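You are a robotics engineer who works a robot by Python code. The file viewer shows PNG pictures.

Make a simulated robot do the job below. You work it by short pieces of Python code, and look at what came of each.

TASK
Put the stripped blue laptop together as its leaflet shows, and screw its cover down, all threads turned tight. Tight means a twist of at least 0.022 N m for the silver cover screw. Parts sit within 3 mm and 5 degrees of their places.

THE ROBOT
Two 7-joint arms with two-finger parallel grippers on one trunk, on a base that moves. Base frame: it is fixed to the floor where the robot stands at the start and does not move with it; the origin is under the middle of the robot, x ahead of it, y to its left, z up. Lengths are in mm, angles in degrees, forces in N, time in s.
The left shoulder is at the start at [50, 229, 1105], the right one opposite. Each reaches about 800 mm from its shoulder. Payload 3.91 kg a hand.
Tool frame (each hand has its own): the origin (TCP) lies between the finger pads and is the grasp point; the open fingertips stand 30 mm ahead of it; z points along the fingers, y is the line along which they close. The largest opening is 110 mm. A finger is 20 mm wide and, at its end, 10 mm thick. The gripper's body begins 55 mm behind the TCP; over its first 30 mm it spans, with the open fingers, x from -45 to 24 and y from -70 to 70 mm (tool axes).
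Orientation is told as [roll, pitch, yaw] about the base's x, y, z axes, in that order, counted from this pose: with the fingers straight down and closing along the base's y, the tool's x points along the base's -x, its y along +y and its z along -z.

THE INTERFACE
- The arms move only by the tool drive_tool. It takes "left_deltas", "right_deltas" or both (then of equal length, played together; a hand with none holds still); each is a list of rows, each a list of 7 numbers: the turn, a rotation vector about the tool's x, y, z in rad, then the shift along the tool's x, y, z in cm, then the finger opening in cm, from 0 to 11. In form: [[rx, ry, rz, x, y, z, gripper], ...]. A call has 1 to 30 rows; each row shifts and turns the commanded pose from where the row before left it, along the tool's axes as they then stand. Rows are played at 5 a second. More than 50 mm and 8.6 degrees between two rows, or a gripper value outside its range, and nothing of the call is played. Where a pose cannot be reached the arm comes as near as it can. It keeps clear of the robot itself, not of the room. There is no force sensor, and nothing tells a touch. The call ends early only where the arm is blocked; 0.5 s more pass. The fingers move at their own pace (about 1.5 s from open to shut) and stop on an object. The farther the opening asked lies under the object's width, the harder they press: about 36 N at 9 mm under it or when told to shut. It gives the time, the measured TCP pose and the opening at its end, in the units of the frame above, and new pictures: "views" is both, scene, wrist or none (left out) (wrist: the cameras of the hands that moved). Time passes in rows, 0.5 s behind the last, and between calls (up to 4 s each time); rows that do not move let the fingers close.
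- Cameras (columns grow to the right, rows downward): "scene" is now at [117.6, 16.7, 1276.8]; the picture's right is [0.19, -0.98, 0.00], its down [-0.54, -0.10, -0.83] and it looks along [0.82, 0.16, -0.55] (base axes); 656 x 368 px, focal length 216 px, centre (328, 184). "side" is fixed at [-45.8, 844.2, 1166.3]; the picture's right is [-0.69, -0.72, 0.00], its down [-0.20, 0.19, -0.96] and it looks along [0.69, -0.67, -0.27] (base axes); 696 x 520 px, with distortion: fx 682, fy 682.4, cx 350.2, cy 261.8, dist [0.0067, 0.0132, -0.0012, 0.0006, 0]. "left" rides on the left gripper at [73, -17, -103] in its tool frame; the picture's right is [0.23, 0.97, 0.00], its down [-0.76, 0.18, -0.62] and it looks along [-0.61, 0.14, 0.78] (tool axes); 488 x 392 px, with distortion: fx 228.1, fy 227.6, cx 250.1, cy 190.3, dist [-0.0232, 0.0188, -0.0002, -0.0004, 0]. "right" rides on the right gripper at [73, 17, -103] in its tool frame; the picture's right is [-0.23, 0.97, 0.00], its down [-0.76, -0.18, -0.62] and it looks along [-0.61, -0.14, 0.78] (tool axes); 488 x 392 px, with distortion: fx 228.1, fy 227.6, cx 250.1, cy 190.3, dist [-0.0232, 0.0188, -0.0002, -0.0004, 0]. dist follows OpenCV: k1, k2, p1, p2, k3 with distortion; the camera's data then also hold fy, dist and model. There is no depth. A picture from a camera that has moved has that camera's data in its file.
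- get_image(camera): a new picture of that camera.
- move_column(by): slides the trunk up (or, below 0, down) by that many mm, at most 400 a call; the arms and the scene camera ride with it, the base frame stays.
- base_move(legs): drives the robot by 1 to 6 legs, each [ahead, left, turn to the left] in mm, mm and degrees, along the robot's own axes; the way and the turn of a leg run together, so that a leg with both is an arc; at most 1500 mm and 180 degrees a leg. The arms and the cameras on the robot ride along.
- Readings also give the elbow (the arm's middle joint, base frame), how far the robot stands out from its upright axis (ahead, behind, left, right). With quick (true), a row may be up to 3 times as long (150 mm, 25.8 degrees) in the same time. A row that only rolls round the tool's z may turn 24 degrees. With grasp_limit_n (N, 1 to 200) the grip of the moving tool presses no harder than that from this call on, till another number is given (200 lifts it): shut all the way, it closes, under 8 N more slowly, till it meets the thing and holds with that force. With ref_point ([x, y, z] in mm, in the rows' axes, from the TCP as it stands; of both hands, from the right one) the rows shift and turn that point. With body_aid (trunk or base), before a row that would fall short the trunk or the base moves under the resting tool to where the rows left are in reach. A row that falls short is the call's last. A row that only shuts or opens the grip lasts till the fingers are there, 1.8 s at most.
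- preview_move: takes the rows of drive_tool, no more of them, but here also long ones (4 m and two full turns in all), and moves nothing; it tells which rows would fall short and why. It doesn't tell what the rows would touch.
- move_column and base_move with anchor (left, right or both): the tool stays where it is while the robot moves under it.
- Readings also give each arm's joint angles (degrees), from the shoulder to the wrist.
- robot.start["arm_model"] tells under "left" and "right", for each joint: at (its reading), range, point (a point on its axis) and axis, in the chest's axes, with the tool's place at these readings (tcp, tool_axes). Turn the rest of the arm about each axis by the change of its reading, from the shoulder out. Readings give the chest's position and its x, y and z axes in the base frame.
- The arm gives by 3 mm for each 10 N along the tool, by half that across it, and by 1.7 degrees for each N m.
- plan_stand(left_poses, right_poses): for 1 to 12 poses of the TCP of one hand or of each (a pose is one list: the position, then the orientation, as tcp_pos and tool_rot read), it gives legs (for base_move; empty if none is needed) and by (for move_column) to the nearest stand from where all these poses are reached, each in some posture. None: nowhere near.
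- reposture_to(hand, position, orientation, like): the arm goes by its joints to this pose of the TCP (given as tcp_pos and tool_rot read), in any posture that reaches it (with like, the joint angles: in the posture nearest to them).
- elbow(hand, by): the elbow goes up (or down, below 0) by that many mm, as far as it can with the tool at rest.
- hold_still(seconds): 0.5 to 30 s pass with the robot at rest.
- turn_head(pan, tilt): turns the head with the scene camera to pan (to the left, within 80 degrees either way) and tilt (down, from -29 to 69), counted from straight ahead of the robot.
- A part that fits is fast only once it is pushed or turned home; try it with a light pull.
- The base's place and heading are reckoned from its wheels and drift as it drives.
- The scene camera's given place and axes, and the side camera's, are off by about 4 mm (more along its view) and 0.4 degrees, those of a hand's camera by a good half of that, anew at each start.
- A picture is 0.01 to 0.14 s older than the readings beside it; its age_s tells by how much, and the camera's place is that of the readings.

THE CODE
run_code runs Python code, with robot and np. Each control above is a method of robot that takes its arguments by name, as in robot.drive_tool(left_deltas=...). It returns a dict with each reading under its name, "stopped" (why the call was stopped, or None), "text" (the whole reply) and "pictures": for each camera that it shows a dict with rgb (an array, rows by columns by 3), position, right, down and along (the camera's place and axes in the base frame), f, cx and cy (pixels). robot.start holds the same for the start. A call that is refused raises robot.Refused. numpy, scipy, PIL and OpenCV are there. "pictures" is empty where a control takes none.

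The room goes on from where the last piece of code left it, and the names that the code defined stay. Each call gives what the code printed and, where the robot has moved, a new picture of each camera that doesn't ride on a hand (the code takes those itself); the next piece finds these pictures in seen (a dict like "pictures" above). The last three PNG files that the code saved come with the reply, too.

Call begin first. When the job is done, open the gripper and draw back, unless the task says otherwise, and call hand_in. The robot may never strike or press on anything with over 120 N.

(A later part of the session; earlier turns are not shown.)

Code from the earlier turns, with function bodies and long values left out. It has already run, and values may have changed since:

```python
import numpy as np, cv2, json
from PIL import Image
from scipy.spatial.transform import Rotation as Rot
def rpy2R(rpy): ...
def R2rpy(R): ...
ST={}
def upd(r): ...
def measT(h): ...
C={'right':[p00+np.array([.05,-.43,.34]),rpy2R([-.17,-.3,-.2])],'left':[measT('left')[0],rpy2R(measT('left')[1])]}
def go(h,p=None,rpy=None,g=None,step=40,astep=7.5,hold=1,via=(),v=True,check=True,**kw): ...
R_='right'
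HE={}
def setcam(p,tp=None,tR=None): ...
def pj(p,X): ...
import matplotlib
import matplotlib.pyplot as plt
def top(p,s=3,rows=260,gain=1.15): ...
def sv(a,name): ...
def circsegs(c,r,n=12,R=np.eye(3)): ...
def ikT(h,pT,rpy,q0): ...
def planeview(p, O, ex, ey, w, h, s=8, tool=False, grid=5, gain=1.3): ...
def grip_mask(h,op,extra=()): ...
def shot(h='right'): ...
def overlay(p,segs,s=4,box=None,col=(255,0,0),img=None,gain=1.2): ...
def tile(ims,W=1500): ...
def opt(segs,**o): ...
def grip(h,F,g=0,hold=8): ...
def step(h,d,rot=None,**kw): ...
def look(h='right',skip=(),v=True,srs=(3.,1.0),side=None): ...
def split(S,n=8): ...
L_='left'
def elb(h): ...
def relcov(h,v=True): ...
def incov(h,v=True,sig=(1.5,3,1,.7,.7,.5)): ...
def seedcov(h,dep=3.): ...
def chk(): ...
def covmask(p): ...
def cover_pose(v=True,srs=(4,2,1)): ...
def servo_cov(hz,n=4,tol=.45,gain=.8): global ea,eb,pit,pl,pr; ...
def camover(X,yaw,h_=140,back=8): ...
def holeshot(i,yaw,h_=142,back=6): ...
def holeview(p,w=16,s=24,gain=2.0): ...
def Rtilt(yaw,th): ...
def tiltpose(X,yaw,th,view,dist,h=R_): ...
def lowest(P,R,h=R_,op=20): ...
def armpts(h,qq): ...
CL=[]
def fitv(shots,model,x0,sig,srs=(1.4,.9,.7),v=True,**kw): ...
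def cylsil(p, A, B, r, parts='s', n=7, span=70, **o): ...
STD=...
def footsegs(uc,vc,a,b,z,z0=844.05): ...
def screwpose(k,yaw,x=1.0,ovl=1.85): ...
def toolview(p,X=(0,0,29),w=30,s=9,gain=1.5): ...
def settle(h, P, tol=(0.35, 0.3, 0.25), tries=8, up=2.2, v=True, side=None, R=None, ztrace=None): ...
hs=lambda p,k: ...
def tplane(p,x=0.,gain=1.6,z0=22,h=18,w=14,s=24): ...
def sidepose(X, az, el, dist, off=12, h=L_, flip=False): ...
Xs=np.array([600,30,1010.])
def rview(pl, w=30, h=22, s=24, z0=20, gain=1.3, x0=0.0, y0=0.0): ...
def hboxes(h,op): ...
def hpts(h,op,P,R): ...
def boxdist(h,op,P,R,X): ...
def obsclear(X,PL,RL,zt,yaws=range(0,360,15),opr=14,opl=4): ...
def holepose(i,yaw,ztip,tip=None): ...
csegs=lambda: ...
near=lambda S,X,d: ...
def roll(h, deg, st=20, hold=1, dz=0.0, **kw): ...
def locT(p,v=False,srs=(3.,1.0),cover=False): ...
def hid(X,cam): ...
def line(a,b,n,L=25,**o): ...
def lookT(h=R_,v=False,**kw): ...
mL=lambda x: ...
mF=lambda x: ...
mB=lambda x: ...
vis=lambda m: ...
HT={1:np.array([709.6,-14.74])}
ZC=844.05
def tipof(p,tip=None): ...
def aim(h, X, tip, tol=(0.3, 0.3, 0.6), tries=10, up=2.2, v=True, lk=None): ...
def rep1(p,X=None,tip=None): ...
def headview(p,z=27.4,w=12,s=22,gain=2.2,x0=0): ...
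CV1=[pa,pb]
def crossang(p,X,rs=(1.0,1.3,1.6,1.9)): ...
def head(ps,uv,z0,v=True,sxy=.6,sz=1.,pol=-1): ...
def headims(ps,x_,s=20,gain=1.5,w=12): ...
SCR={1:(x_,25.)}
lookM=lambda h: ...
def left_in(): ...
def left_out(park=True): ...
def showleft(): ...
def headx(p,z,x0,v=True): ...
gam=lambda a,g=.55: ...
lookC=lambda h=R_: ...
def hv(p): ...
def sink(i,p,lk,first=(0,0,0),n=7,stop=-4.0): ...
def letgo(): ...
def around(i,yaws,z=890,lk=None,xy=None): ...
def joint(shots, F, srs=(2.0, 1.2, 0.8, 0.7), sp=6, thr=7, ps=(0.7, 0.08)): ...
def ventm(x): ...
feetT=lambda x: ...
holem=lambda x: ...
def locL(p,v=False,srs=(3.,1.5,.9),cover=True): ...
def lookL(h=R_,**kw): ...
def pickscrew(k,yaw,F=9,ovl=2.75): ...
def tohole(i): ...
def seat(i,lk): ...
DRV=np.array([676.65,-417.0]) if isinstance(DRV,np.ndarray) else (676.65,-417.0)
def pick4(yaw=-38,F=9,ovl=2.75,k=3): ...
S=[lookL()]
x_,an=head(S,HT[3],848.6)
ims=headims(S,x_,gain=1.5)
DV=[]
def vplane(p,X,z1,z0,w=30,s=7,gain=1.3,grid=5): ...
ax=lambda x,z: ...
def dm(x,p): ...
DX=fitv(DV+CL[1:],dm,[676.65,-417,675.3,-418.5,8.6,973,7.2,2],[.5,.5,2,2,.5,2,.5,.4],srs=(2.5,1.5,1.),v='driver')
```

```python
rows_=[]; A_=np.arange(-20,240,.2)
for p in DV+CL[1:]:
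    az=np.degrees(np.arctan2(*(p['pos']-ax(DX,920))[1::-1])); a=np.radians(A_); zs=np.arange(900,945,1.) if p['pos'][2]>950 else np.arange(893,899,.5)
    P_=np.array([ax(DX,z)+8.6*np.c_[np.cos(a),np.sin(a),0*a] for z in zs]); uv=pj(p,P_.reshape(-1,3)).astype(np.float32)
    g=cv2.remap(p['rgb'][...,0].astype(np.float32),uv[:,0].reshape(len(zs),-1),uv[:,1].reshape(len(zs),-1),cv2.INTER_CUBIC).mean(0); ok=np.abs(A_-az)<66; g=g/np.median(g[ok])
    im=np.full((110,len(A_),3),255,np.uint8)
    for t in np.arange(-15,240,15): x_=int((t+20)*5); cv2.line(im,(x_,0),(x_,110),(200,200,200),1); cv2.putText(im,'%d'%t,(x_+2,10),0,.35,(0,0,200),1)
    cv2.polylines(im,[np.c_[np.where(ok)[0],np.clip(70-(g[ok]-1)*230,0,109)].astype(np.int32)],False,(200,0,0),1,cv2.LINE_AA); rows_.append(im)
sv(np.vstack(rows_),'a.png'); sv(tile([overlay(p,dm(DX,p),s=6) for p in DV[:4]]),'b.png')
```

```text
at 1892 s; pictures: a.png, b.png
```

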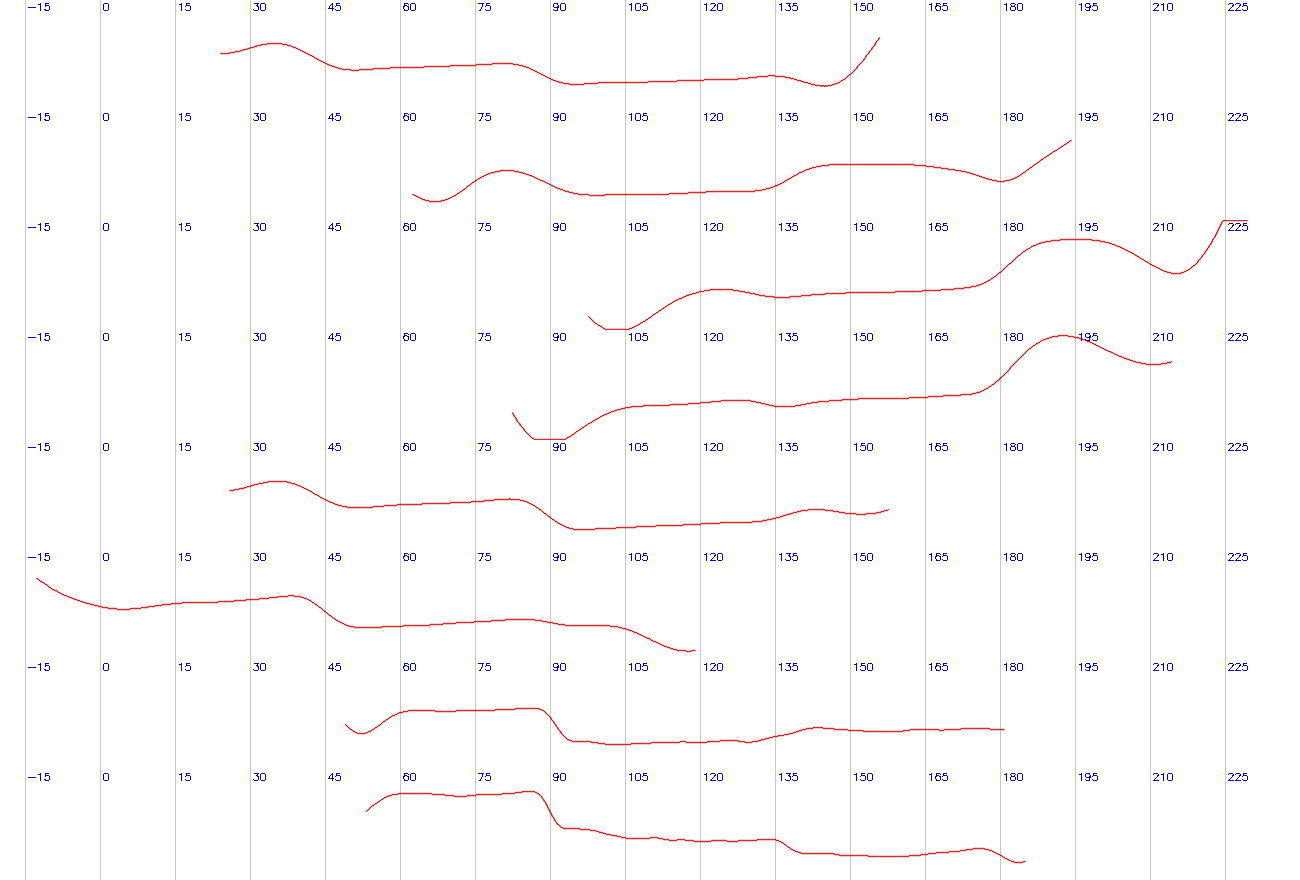

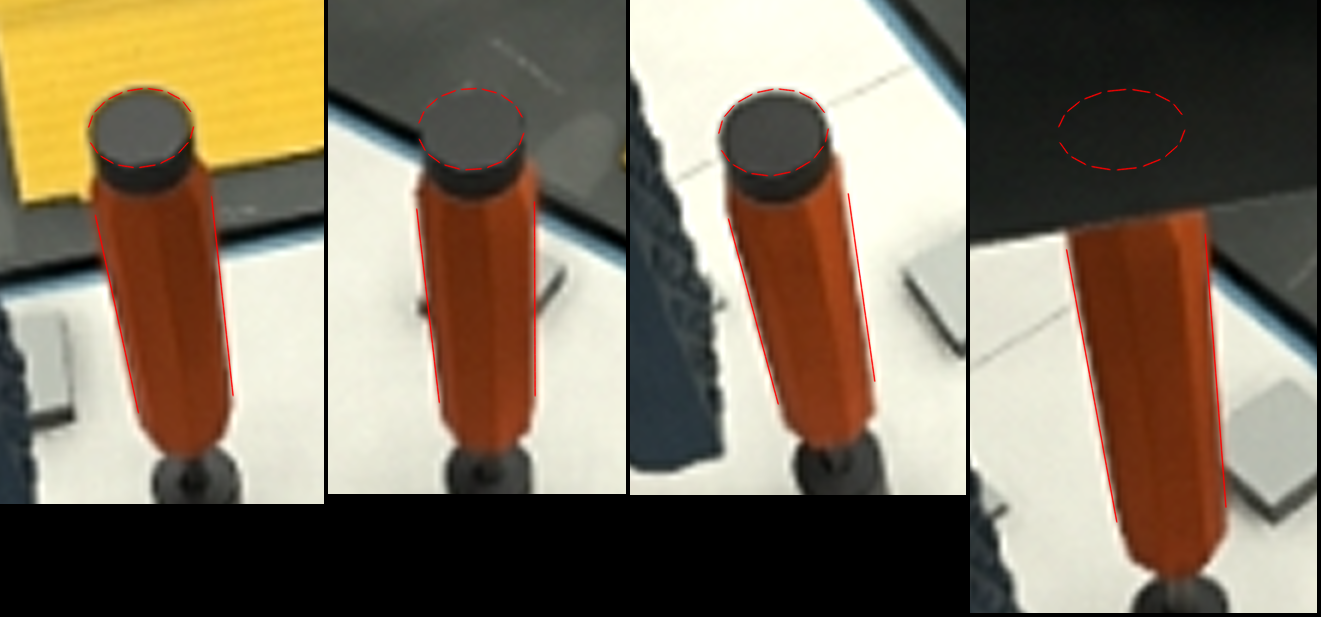

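```python
DRV_IN=False
dax=ax(DX,970)-ax(DX,830); dax/=np.linalg.norm(dax)
RD=Rot.from_rotvec(np.cross([0,0,1.],dax)).as_matrix()@rpy2R([0,0,-67.5]); tipD=np.array([0,-.25,0.]); XD=ax(DX,924)
go(R_,ax(DX,1022),RD,g=34,hold=3); p=look(R_,side='mat'); b=p['tp']-p['cp']
go(R_,ax(DX,990)-b,hold=2,step=16,v=False); p=look(R_,side='mat'); print((p['tR'].T@(ax(DX,970)-p['tp'])).round(2)); a1=top(p,1.5)
go(R_,ax(DX,950)-(p['tp']-p['cp']),hold=2,step=14,v=False); p=look(R_,side='mat'); print((p['tR'].T@(ax(DX,950)-p['tp'])).round(2)); a2=top(p,1.5)
sv(tile([a1,a2]),'a.png'); print(np.degrees(Rot.from_matrix(RD.T@p['tR']).as_rotvec()).round(2))
```

```text
r cmd [ 674.6 -419.3 1022. ] [  0.8   0.4 -67.5] err [1.7 1.2 0.8] [-0.07 -0.11  0.39] open 35.9 J [  80   75  -69   77  -94   99 -112] t 1894.4
  loc mat [ 676.75 -418.24 1022.  ] -prior [ 1.17  0.34 -0.48] [ 0.01 -0.07  0.13] sd [0.33 0.33 0.31] n (0, 48) med 0.29
  loc mat [ 674.04 -419.42  989.26] -prior [0.73 0.82 0.29] [ 0.   -0.07  0.17] sd [0.28 0.28 0.29] n (0, 52) med 0.39
[ 0.18  0.98 19.28]
  loc mat [ 676.18 -418.33  949.98] -prior [ 0.46  0.36 -0.49] [-0.03 -0.03  0.16] sd [0.21 0.22 0.26] n (0, 58) med 0.16
[ 0.23 -0.81 -0.03]
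[ 0.  -0.1 -0.4]
at 1897 s; pictures: scene, side, a.png
```

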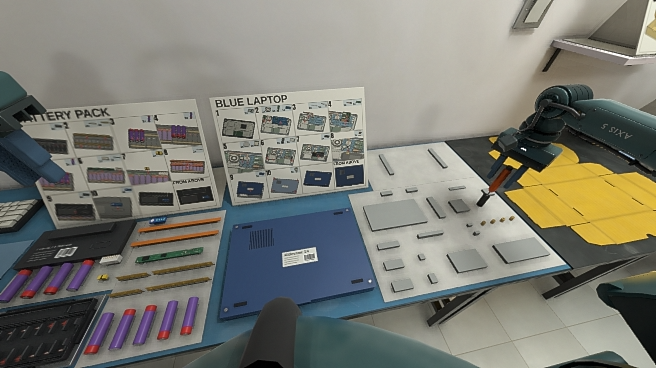

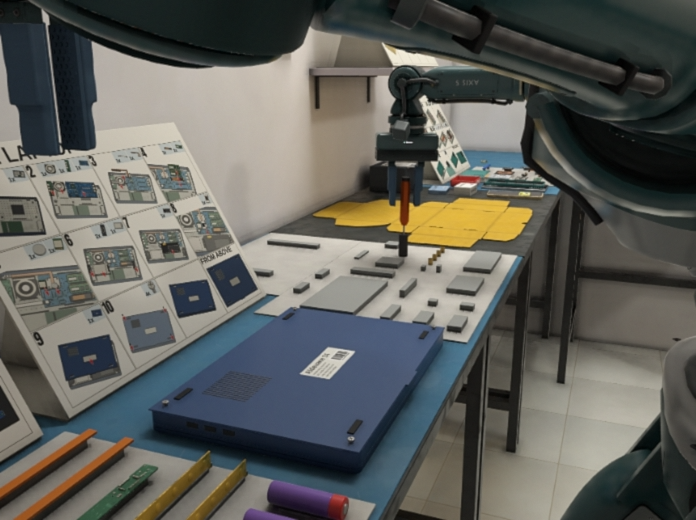

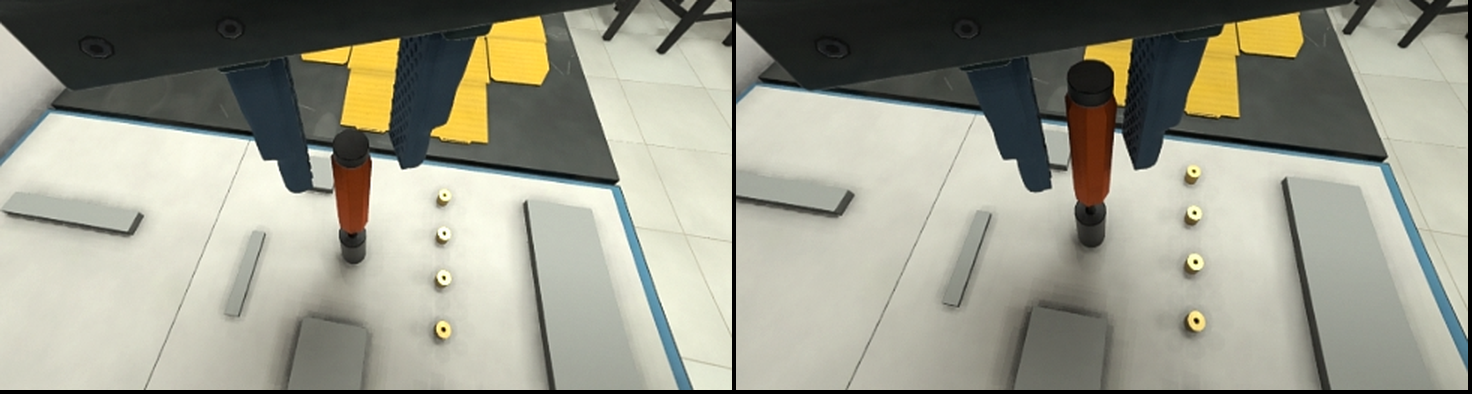

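```python
p.pop('m1',None); m0=p['mask']; p['mask']=np.full_like(m0,255); p['mask'][215:]=0
y_=fitv([p],lambda x,p:split(cylsil(p,ax(DX,895)+[x[0],x[1],0],ax(DX,950)+[x[0],x[1],0],x[2]),4)+cylsil(p,ax(DX,969)+[x[0],x[1],0],ax(DX,973.06)+[x[0],x[1],0],7.29,'bB'),[0,0,8.6],[1,1,.5],v='offset'); p['mask']=m0; p.pop('m1',None)
print('in tool',(p['tR'].T@np.r_[y_[:2],0]).round(2))
go(R_,XD+[0,0,4]-(p['tp']-p['cp']),hold=2,step=12,v=False)
p=aim(R_,XD+[0,0,.5],tipD,tol=(.22,.22,1.),tries=14,lk=lookM,up=2.5); print(aim.ok,(p['tR'].T@(XD-p['tp'])).round(2),np.degrees(Rot.from_matrix(RD.T@p['tR']).as_rotvec()).round(2))
pD0=p; sv(overlay(p,dm(DX,p)[:8]+cylsil(p,[*STD[:2],823],[*STD[:2],865],8.81,'sab'),s=5),'a.png')
```

```text
offset [-0.5   0.54  8.72] sd [0.05 0.15 0.05] n 31 med 0.06
in tool [ 0.69 -0.25 -0.  ]
  aim e [-1.46 -1.21  0.24] (0, 59) [0.17 0.19 0.25]
  aim e [ 0.32  0.79 -0.42] (0, 58) [0.18 0.19 0.25]
  aim e [ 0.38 -0.15  0.06] (0, 59) [0.17 0.19 0.25]
  aim e [0.39 0.93 0.43] (3, 58) [0.17 0.17 0.16]
  aim e [ 0.56  0.64 -0.99] (0, 59) [0.18 0.19 0.25]
  aim e [ 0.46 -0.15  0.57] (2, 59) [0.16 0.18 0.18]
  aim e [ 0.07  0.3  -0.01] (0, 59) [0.17 0.19 0.25]
  aim e [-0.07  0.29 -0.85] (2, 59) [0.17 0.17 0.15]
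  aim e [-0.04  0.08  0.46] (0, 59) [0.17 0.19 0.25]
True [ 0.09 -0.26  0.04] [-0.01 -0.11 -0.36]
at 1906 s; pictures: scene, side, a.png
```

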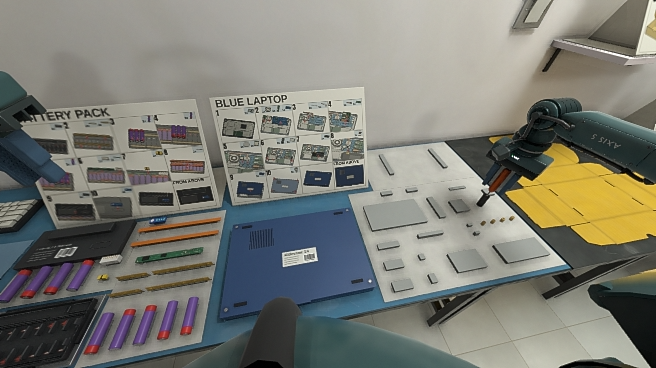

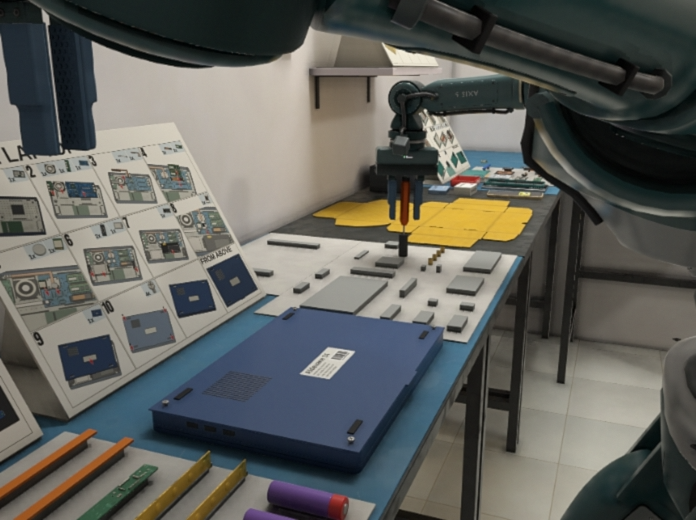

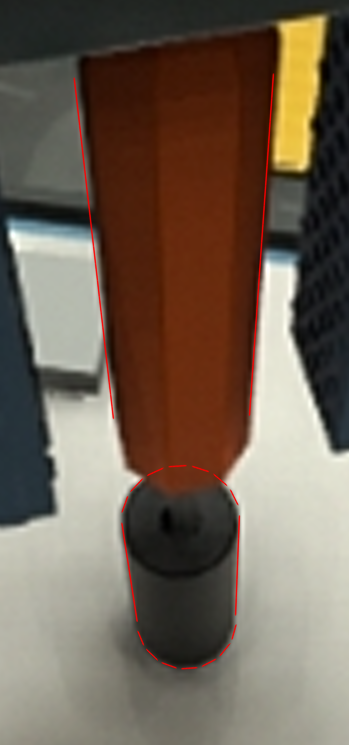

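```python
grip(R_,30,hold=8); pD1=lookM(R_); print(pD1['tp'],pD1['cp']); CD=[C[R_][0].copy(),C[R_][1].copy()]
go(R_,C[R_][0]+dax*6,step=2,hold=1,v=False); pD2=lookM(R_); print((pD2['tp']-pD1['tp']).round(2))
go(R_,C[R_][0]+dax*50,step=6,hold=2,v=False); pD3=lookM(R_); print((pD3['tp']-pD1['tp']).round(2),pD3['open'])
y_=fitv([pD3],lambda x,p:cylsil(p,[x[0],x[1],823],[x[0],x[1],860],8.81,'sa'),STD[:2],[1,1],v='stand')
sv(tile([toolview(p,X=(0,0,70),w=40,s=6,gain=1.3) for p in (pD1,pD2,pD3)]),'a.png')
```

```text
grip: opening 15.9
[ 675.96 -418.    923.9 ] [ 673.73 -417.76  924.57]
[-0.03  0.77  6.62]
[-0.88 -0.73 57.34] 15.9
stand [ 676.82 -416.96] sd [0.06 0.11] n 25 med 0.08
at 1912 s; pictures: scene, side, a.png
```

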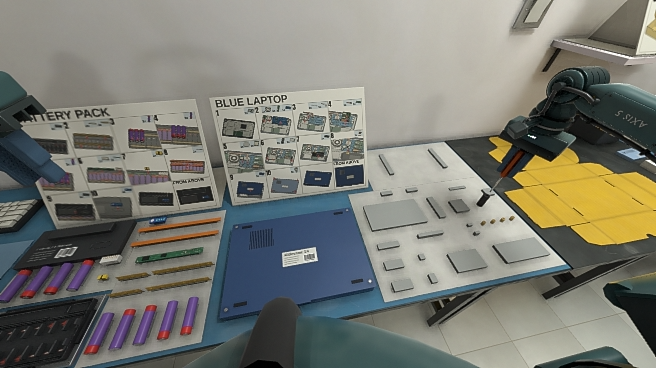

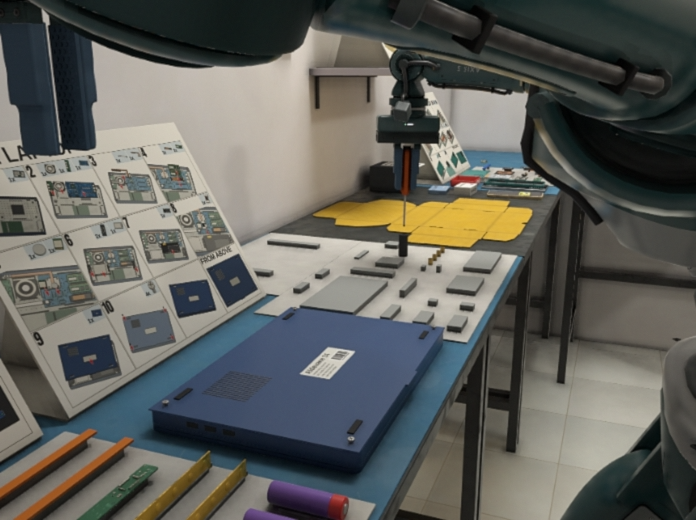

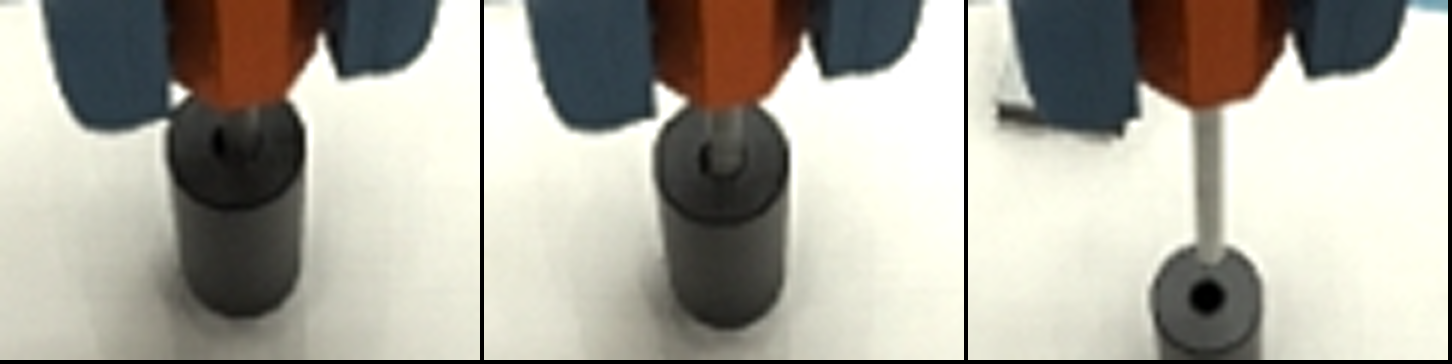

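```python
go(R_,C[R_][0]+[0,0,30],[0,0,-67.5],v=False,hold=0)
dL=np.array([np.cos(np.radians(-80)),np.sin(np.radians(-80)),0]); XT=Xs-dL*22+[0,0,14]
go(R_,XT+[0,-60,100],[0,0,-80],step=30,hold=1); left_in()
go(R_,XT+[0,0,100],step=20,hold=3)
TV=[shot(L_)]; TV[-1]['rR']=C[R_][1].copy(); TV[-1]['rP']=measT(R_)[0]
a1=rview(TV[-1],w=20,h=30,s=30,z0=80,gain=1.2); sv(a1,'b.png')
sv(np.array(Image.fromarray(np.ascontiguousarray(np.rot90(TV[-1]['rgb'],-1))).resize((784,976),Image.LANCZOS)),'a.png')
```

```text
r cmd [ 596.2   -8.3 1124. ] [  0.   0. -80.] err [ 0.3  2.8 -1.6] [-0.39 -0.07  0.3 ] open 15.9 J [106  40 -81 116 -70 102 -21] t 1916.1
left elbow [506. 464. 976.]
r cmd [ 596.2   51.7 1124. ] [  0.   0. -80.] err [ 0.1  3.  -3.1] [-0.28 -0.15  0.3 ] open 15.9 J [107  28 -81 110 -70 101 -15] t 1923.7
at 1924 s; pictures: scene, side, b.png, a.png
```

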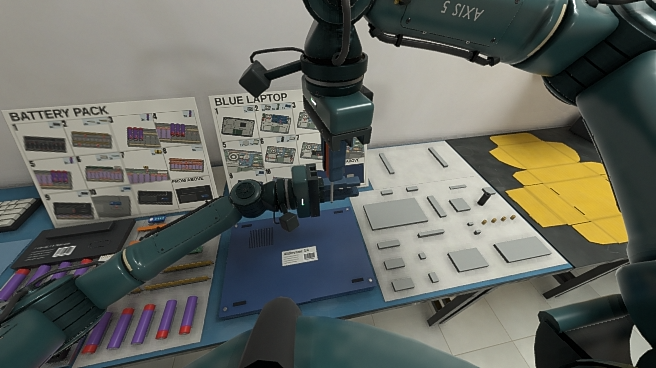

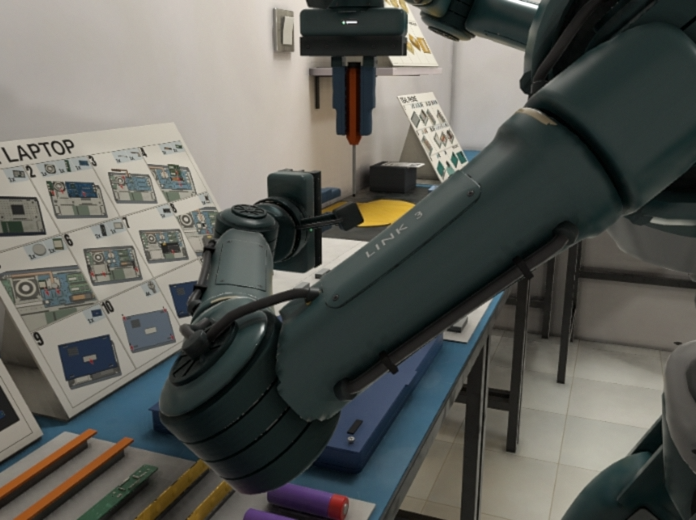

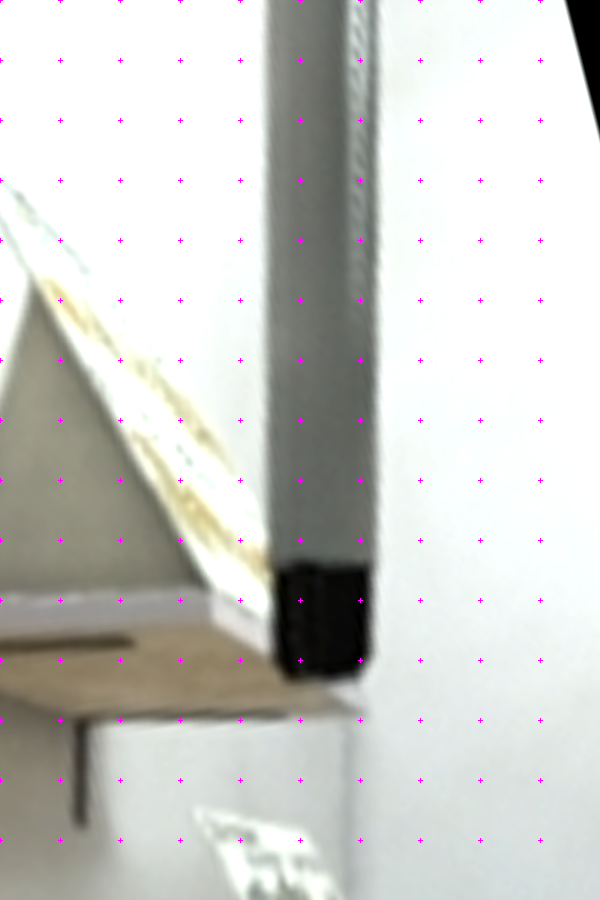

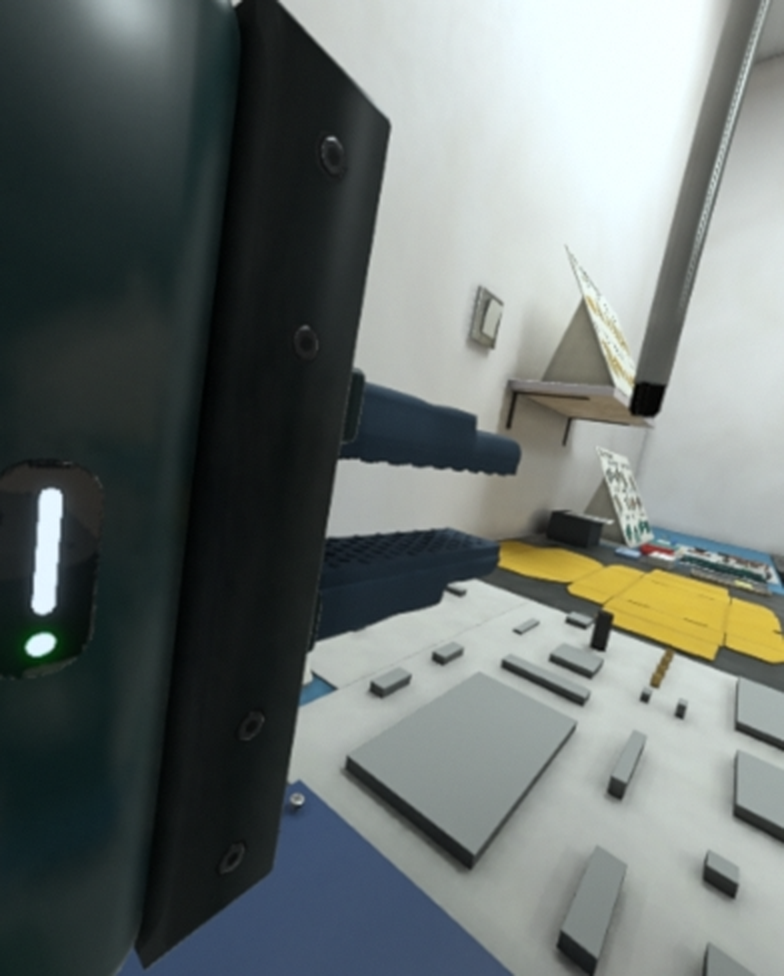

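```python
def tshot():
    p=shot(L_); p['rP'],a=measT(R_); p['rR']=rpy2R(a); p['rC']=C[R_][0].copy(); p['ryaw']=R2rpy(C[R_][1])[2]; p['r']=shot(R_); return p
step(R_,[-3,0,22],hold=2); TV=[tshot()]; ims=[rview(TV[-1],w=9,h=11,s=32,z0=95,gain=1.)]
for k in range(8):
    roll(R_,11.25,hold=2); TV.append(tshot()); ims.append(rview(TV[-1],w=9,h=11,s=32,z0=95,gain=1.))
sv(tile([gam(a,.45) for a in ims]),'b.png'); print([round(p['ryaw'],1) for p in TV])
```

```text
[np.float64(-80.0), np.float64(-91.3), np.float64(-102.5), np.float64(-113.8), np.float64(-125.0), np.float64(-136.3), np.float64(-147.5), np.float64(-158.8), np.float64(-170.0)]
at 1930 s; pictures: scene, side, b.png
```

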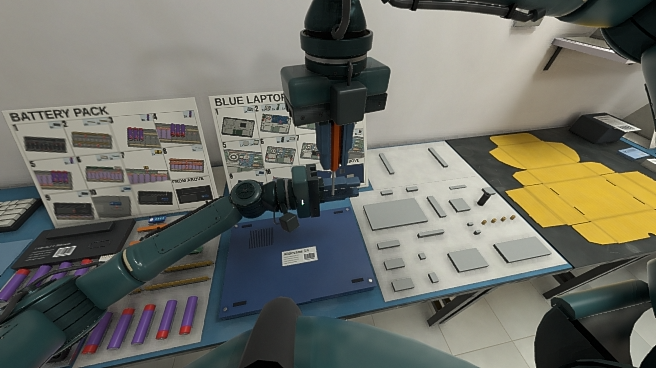

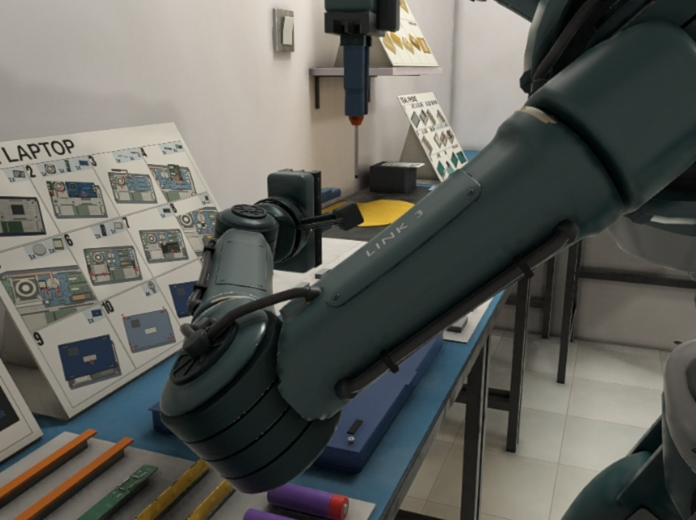

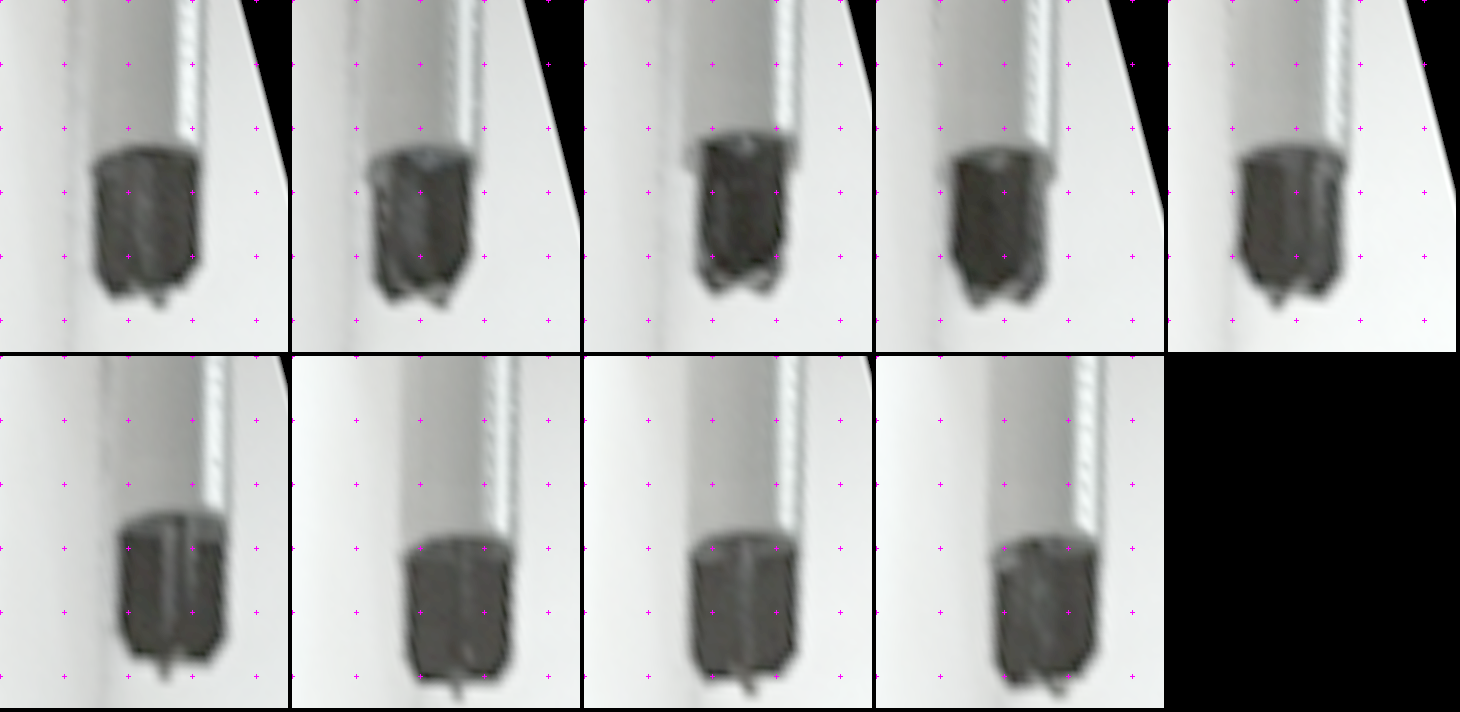

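```python
print([round(np.degrees(np.arctan2(*(p['rP']-p['pos'])[1::-1])),1) for p in TV])
def obspose(X,az,elv,dist,elt,off,flip):
    a,e,et=np.radians([az,elv,elt]); d=np.array([np.cos(a)*np.cos(e),np.sin(a)*np.cos(e),-np.sin(e)]); dt=np.array([np.cos(a)*np.cos(et),np.sin(a)*np.cos(et),-np.sin(et)]); s=np.array([np.sin(a),-np.cos(a),0])*(-1 if flip else 1)
    o=np.radians(off); z=dt*np.cos(o)+s*np.sin(o); x=s*np.cos(o)-dt*np.sin(o); R=np.c_[x,np.cross(z,x),z]
    return np.array(X)-d*dist-R@HE[L_][0],R
def sweepclear(X,A,zt):
    # right hand swept round the upright axis through X, TCP at height zt
    r=np.hypot(A[:,0]-X[0],A[:,1]-X[1]); z=A[:,2]; d=1e9
    for rad,z0,z1 in [(3,zt-102,zt-40),(10,zt-42,zt),(23,zt-31,zt+58),(28,zt-3,zt+58),(67,zt+50,zt+112),(114,zt+90,zt+150),(60,zt+100,zt+300)]:
        d=min(d,np.hypot(np.maximum(0,r-rad),np.maximum(0,np.maximum(z0-z,z-z1))).min())
    return d
mL0=grip_mask(L_,4)
def evalobs(X,P,R):
    A=hpts(L_,4,P,R); c=(R.T@(X-P)-HE[L_][0])@HE[L_][1].T; uv=np.array([c[0]/c[2]*228+250,c[1]/c[2]*228+190])
    ok=25<uv[0]<463 and 22<uv[1]<260 and mL0[int(uv[1])-18:int(uv[1])+18,int(uv[0])-18:int(uv[0])+18].min()>0
    return ok,228/c[2]*(np.linalg.norm(c)/c[2])**.5,sweepclear(X,A,945),A[:,2].min()-846,(800+(A[:,2]-823)*.3-A[:,0]).min(),uv
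X1=np.array([*HT[1],847.]); res_=[]
for flip in (False,True):
  for elv in (28,33,38,43):
    for dist in (80,95,110,125,140,160):
      for elt in (0,5,10,15,20,25):
        for off in (6,10,14,18):
            P,R=obspose(X1,-65,elv,dist,elt,off,flip); ok,mag,c1,c2,c3,uv=evalobs(X1,P,R)
            if ok and c1>14 and c2>14 and c3>20: res_.append((round(mag,2),flip,elv,dist,elt,off,round(c1),round(c2),round(c3),uv.round().tolist()))
res_.sort(reverse=True)
for fl in (False,True):
    for r_ in [r for r in res_ if r[1]==fl][:8]: print(r_)
```

```text
[np.float64(-81.8), np.float64(-81.8), np.float64(-81.0), np.float64(-82.1), np.float64(-82.0), np.float64(-80.9), np.float64(-80.0), np.float64(-80.2), np.float64(-80.0)]
(np.float64(2.53), False, 43, 140, 5, 6, 15, 18, 34, [428.0, 93.0])
(np.float64(2.39), False, 43, 140, 5, 10, 15, 17, 35, [419.0, 110.0])
(np.float64(2.21), False, 38, 160, 0, 6, 17, 25, 45, [428.0, 93.0])
(np.float64(2.07), False, 38, 160, 5, 6, 17, 21, 45, [400.0, 85.0])
(np.float64(2.07), False, 33, 160, 0, 6, 20, 14, 45, [400.0, 85.0])
(np.float64(1.97), False, 38, 160, 10, 6, 20, 16, 45, [374.0, 78.0])
(np.float64(1.96), False, 38, 160, 5, 10, 14, 20, 46, [391.0, 103.0])
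(np.float64(1.9), False, 43, 160, 20, 6, 16, 20, 46, [350.0, 71.0])
(np.float64(2.33), True, 33, 140, 20, 6, 15, 17, 131, [181.0, 25.0])
(np.float64(2.19), True, 33, 140, 20, 10, 15, 15, 132, [179.0, 48.0])
(np.float64(2.04), True, 28, 160, 15, 6, 20, 20, 140, [181.0, 25.0])
(np.float64(1.95), True, 33, 160, 25, 6, 15, 25, 142, [206.0, 32.0])
(np.float64(1.95), True, 28, 160, 20, 6, 23, 16, 141, [206.0, 32.0])
(np.float64(1.83), True, 28, 160, 20, 10, 17, 14, 142, [204.0, 54.0])
at 1930 s; pictures: none, as the robot has not moved
```

```python
print(ST['left_joint angles'])
for i in (1,0,2,3):
    X=np.array([*HT[i],847.])
    for az in (-85,-70,-55,-40):
        P,R=obspose(X,az,40,150,3,7,False); ev=evalobs(X,P,R); qq,e=ikT(L_,P,R,ST['left_joint angles']); A=armpts(L_,qq)
        print(i,az,P.round(0),ev[0],np.round(ev[1:5],1),qq.round(0),round(e,1),'elbow',A[3].round(0),'wrist',A[5].round(0))
```

```text
[47.4, 24.7, -66.7, 97.2, 131.8, -29.6, 12.2]
1 -85 [766.  -1. 922.] True [ 2.3 12.7 20.3  0.8] [ 52.   6. -61.  52. 138. -53.  -6.] 0.0 elbow [534. 365. 981.] wrist [772. 189. 932.]
1 -70 [760.  13. 922.] True [ 2.3 12.7 20.3 31.7] [ 45.  14. -62.  72. 132. -29.   2.] 0.0 elbow [506. 410. 956.] wrist [718. 198. 932.]
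1 -55 [751.  25. 922.] True [ 2.3 12.7 20.3 50.8] [ 44.  21. -70.  86. 128.  -3.  10.] 0.0 elbow [497. 442. 958.] wrist [662. 193. 932.]
1 -40 [740.  35. 922.] True [ 2.3 12.7 20.3 57.9] [ 43.  22. -76.  96. 141.  22.  -3.] 0.0 elbow [490. 448. 954.] wrist [610. 173. 932.]
0 -85 [570.  -2. 922.] True [  2.3  12.7  20.3 196.6] [ 39.  26. -75. 104. 124. -21.   9.] 0.0 elbow [468. 468. 944.] wrist [577. 188. 932.]
0 -70 [564.  12. 922.] True [  2.3  12.7  20.3 227.5] [ 17.  24. -59. 114.  71. -19.  47.] 0.0 elbow [382. 460. 891.] wrist [522. 197. 932.]
0 -55 [556.  24. 922.] True [  2.3  12.7  20.3 246.6] [ 34.  30. -86. 121. 137.  26. -11.] 0.0 elbow [440. 491. 936.] wrist [466. 192. 932.]
0 -40 [544.  34. 922.] True [  2.3  12.7  20.3 253.7] [ 18.  26. -79. 124. 131.  40. -21.] 0.0 elbow [377. 468. 893.] wrist [414. 172. 932.]
2 -85 [765. 294. 922.] True [ 2.3 12.7 20.3  1.2] [ 46.  36. -50.  56. 145. -81. -10.] 0.0 elbow [481. 523. 997.] wrist [772. 484. 932.]
2 -70 [760. 308. 922.] True [ 2.3 12.7 20.3 32.1] [ 35.  45. -43.  74. 146. -61.  -7.] 0.0 elbow [429. 560. 986.] wrist [717. 493. 932.]
2 -55 [751. 320. 922.] True [ 2.3 12.7 20.3 51.2] [ 21.  49. -34.  89. 144. -41.  -5.] 0.0 elbow [378. 577. 974.] wrist [662. 488. 932.]
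2 -40 [739. 330. 922.] True [ 2.3 12.7 20.3 58.3] [  8.  50. -25. 101. 139. -22.  -2.] 0.0 elbow [333. 582. 963.] wrist [610. 468. 932.]
3 -85 [569. 293. 922.] True [  2.3  12.7  20.3 197.6] [ 21.  68. -53. 107. 160. -57. -23.] 0.0 elbow [ 343.  633. 1048.] wrist [576. 483. 932.]
3 -70 [564. 307. 922.] True [  2.3  12.7  20.3 228.4] [-10.  69. -25. 115. 161. -44. -25.] 0.0 elbow [ 283.  638. 1045.] wrist [521. 492. 932.]
3 -55 [555. 320. 922.] True [  2.3  12.7  20.3 247.6] [-35.  52.   2. 123. 142. -38. -13.] 0.0 elbow [194. 598. 999.] wrist [466. 487. 932.]
3 -40 [543. 329. 922.] True [  2.3  12.7  20.3 254.6] [-46.  40.   9. 131. 133. -28. -10.] 0.0 elbow [131. 555. 988.] wrist [413. 468. 932.]
at 1930 s; pictures: none, as the robot has not moved
```

```python
go(R_,C[R_][0]+[0,-50,10],[0,0,-90],v=False,hold=0); left_out(False)
TD=np.array([.3,-.25,100.5])
go(R_,[*HT[1],ZC+100.5+22],[0,0,-90],via=[([*HT[1],1040],None,30)],step=20,hold=2); p=lookT(v=True); rep1(p,HT[1],TD)
def obs_in(i,az,dist=157,elv=39):
    X=np.array([*HT[i],847.]); P,R=obspose(X,az,elv,dist,3,7,False); print(np.round(evalobs(X,P,R)[1:5],1)); obs_in.P,obs_in.R=P,R
    go(L_,P-R[:,2]*110+[0,0,45],R,g=4,step=25); print(' elbow',elb(L_))
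    if elb(L_)[2]<965: upd(robot.elbow(hand=L_,by=float(990-elb(L_)[2]))); print(' elbow',elb(L_))
    go(L_,P-R[:,2]*50+[0,0,10],R,step=20,hold=2); print(' elbow',elb(L_))
obs_in(1,-60); pl=shot(L_); pl['hmask']=pl['mask']; locT(pl,v=True,srs=(6,3,1))
upL=lambda p,s=2:np.array(Image.fromarray(np.ascontiguousarray(np.rot90(p['rgb'],-1))).resize((int(392*s),int(488*s)),Image.LANCZOS))
sv(upL(pl),'a.png')
```

```text
r cmd [709.6 -14.7 966.6] [  0.   0. -90.] err [ 1.9  1.  -1. ] [-0.2  0.1 -0.1] open 15.9 J [ 93  34 -96  96 -88  86 -29] t 1936.8
  loc mat [710.27 -12.59 965.7 ] -prior [-0.47  1.57 -0.28] [-0.   -0.04  0.19] sd [0.23 0.2  0.18] n (0, 101) med 0.32
  tip [0.37 2.23] z-ZC 21.15 act-cmd [ 0.67  2.15 -0.85] read-cmd [ 1.9  1.  -1. ] yaw -89.9 op 15.9 (0, 101)
[ 2.2 13.2 22.7 53.1]
l cmd [708.2 128.7 974.9] [-87.    0.4  23. ] err [-0.1  2.1  1.2] [-0.28 -0.3  -0.01] open 4.4 J [ 43  42 -65 107 130 -10  16] t 1938.3
 elbow [453. 546. 997.]
l cmd [731.6  73.5 936.8] [-87.    0.4  23. ] err [-0.9  2.9  0.3] [-0.28 -0.3  -0.01] open 4.4 J [ 41  30 -64  95 127 -12  12] t 1939.5
 elbow [473. 491. 961.]
  loc mat [730.3   74.78 937.63] -prior [-0.77 -0.47  0.66] [ 0.03 -0.06 -0.03] sd [0.45 0.53 0.35] n (0, 72) med 0.25
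at 1940 s; pictures: scene, side, a.png
```

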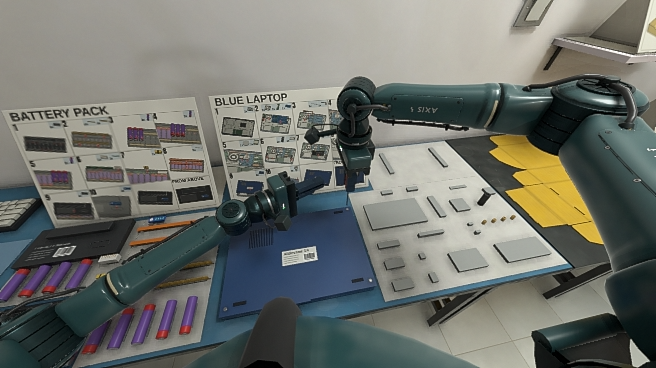

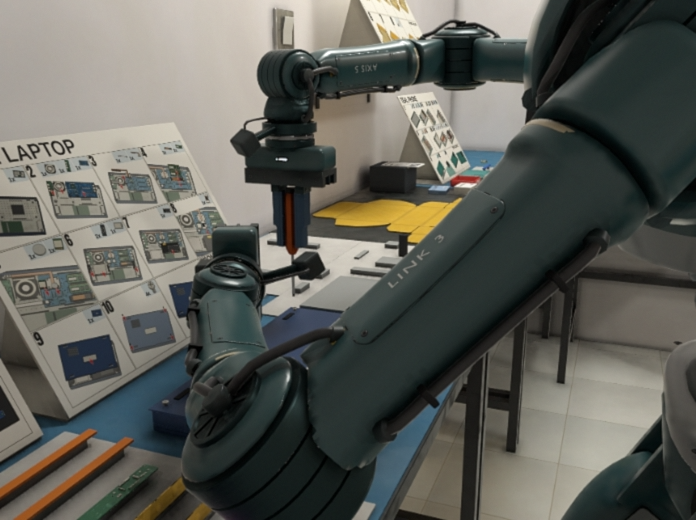

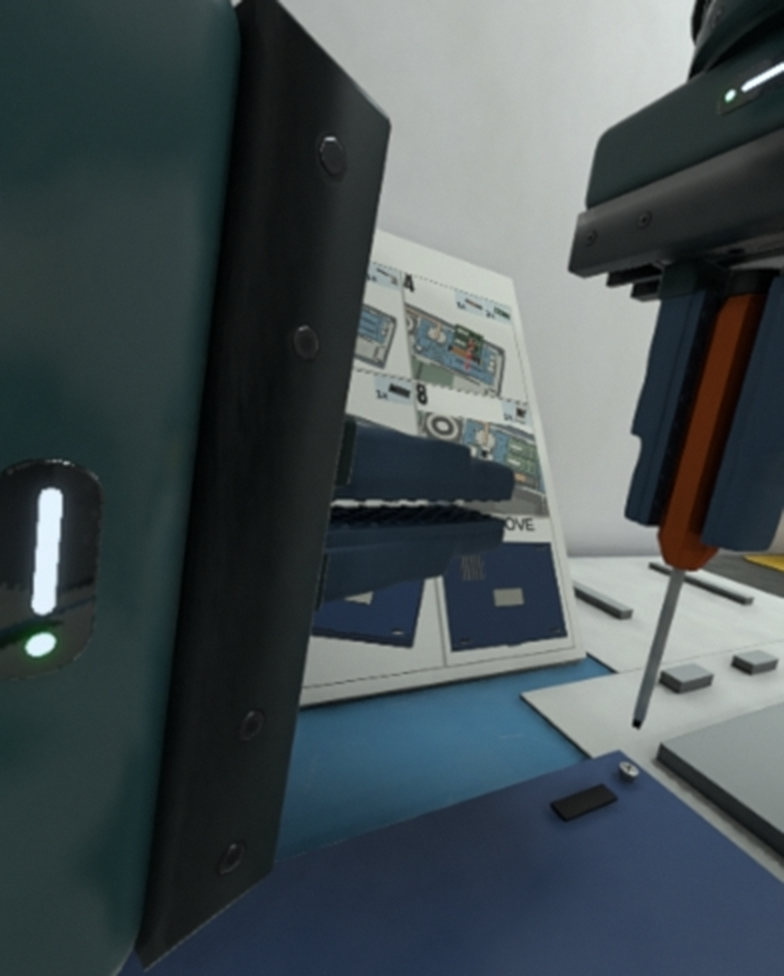

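```python
go(L_,obs_in.P+[0,0,2],obs_in.R,step=15,hold=3); print(elb(L_))
pl=shot(L_); pl['hmask']=pl['mask']; locT(pl,v=True,srs=(6,3,1)); PL0=pl
x1,an=head(CV1[2:]+[pl],HT[1],848); x1b,_=head([pl],x1[:2],x1[2],sz=.01)
SX={1:x1[:3].copy()}
go(R_,C[R_][0]+[*(SX[1][:2]-tipof(p,TD)[:2]),-11],hold=2,step=8,v=False); p=lookT(); rep1(p,SX[1],TD); pl=shot(L_); setcam(pl,PL0['tp'],PL0['tR'])
def lview(pl,X,w=14,zt=12,zb=-8,s=24,gain=1.3):
    d=np.array([X[0],X[1],0])-pl['pos']*[1,1,0]; d/=np.linalg.norm(d); ex=np.array([d[1],-d[0],0])
    im=planeview(pl,np.array([X[0],X[1],X[2]+zt])-ex*w/2,ex,[0,0,-1],w,zt-zb,s=s,grid=0,gain=gain)
    for z in np.arange(0,zt-zb,2):
        cv2.drawMarker(im,(int(w/2*s),int(z*s)),(255,0,255),cv2.MARKER_CROSS,5 if z!=zt else 11,1)
    return im
def tview(p,z=100.5,w=14,s=24,gain=1.4,x0=1): return planeview(p,[x0-w/2,w/2,z],[0,-1,0],[1,0,0],w,w,s=s,tool=True,grid=2,gain=gain)
sv(upL(pl),'a.png'); sv(tile([lview(pl,SX[1]),tview(p),toolview(p,X=(0,0,100),w=25,s=9)]),'b.png')
```

```text
l cmd [751.1  27.6 926.2] [-87.    0.4  23. ] err [-1.8  3.2  1.5] [-0.15 -0.35 -0.01] open 4.4 J [ 44  21 -67  85 131 -11   7] t 1941.0
[496. 445. 956.]
  loc mat [749.96  30.04 928.55] -prior [-0.09  0.59  1.46] [ 0.03 -0.06 -0.04] sd [0.36 0.4  0.3 ] n (0, 66) med 0.23
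  head [709.66 -15.07] top-ZC 3.85 r 2.99 sd [0.06 0.16 0.14 0.04] n 48 cross [(24, np.float64(0.193)), (25, np.float64(0.11)), (24, np.float64(0.078))]
  head [709.66 -15.22] top-ZC 3.85 r 3.03 sd [0.09 0.1  0.01 0.06] n 16 cross [(24, np.float64(0.084))]
  tip [ 0.82 -0.93] z-ZC 10.08 act-cmd [ 1.54  1.19 -0.92] read-cmd [ 1.9  0.3 -0.5] yaw -89.9 op 15.9 (0, 91)
at 1942 s; pictures: scene, side, a.png, b.png
```

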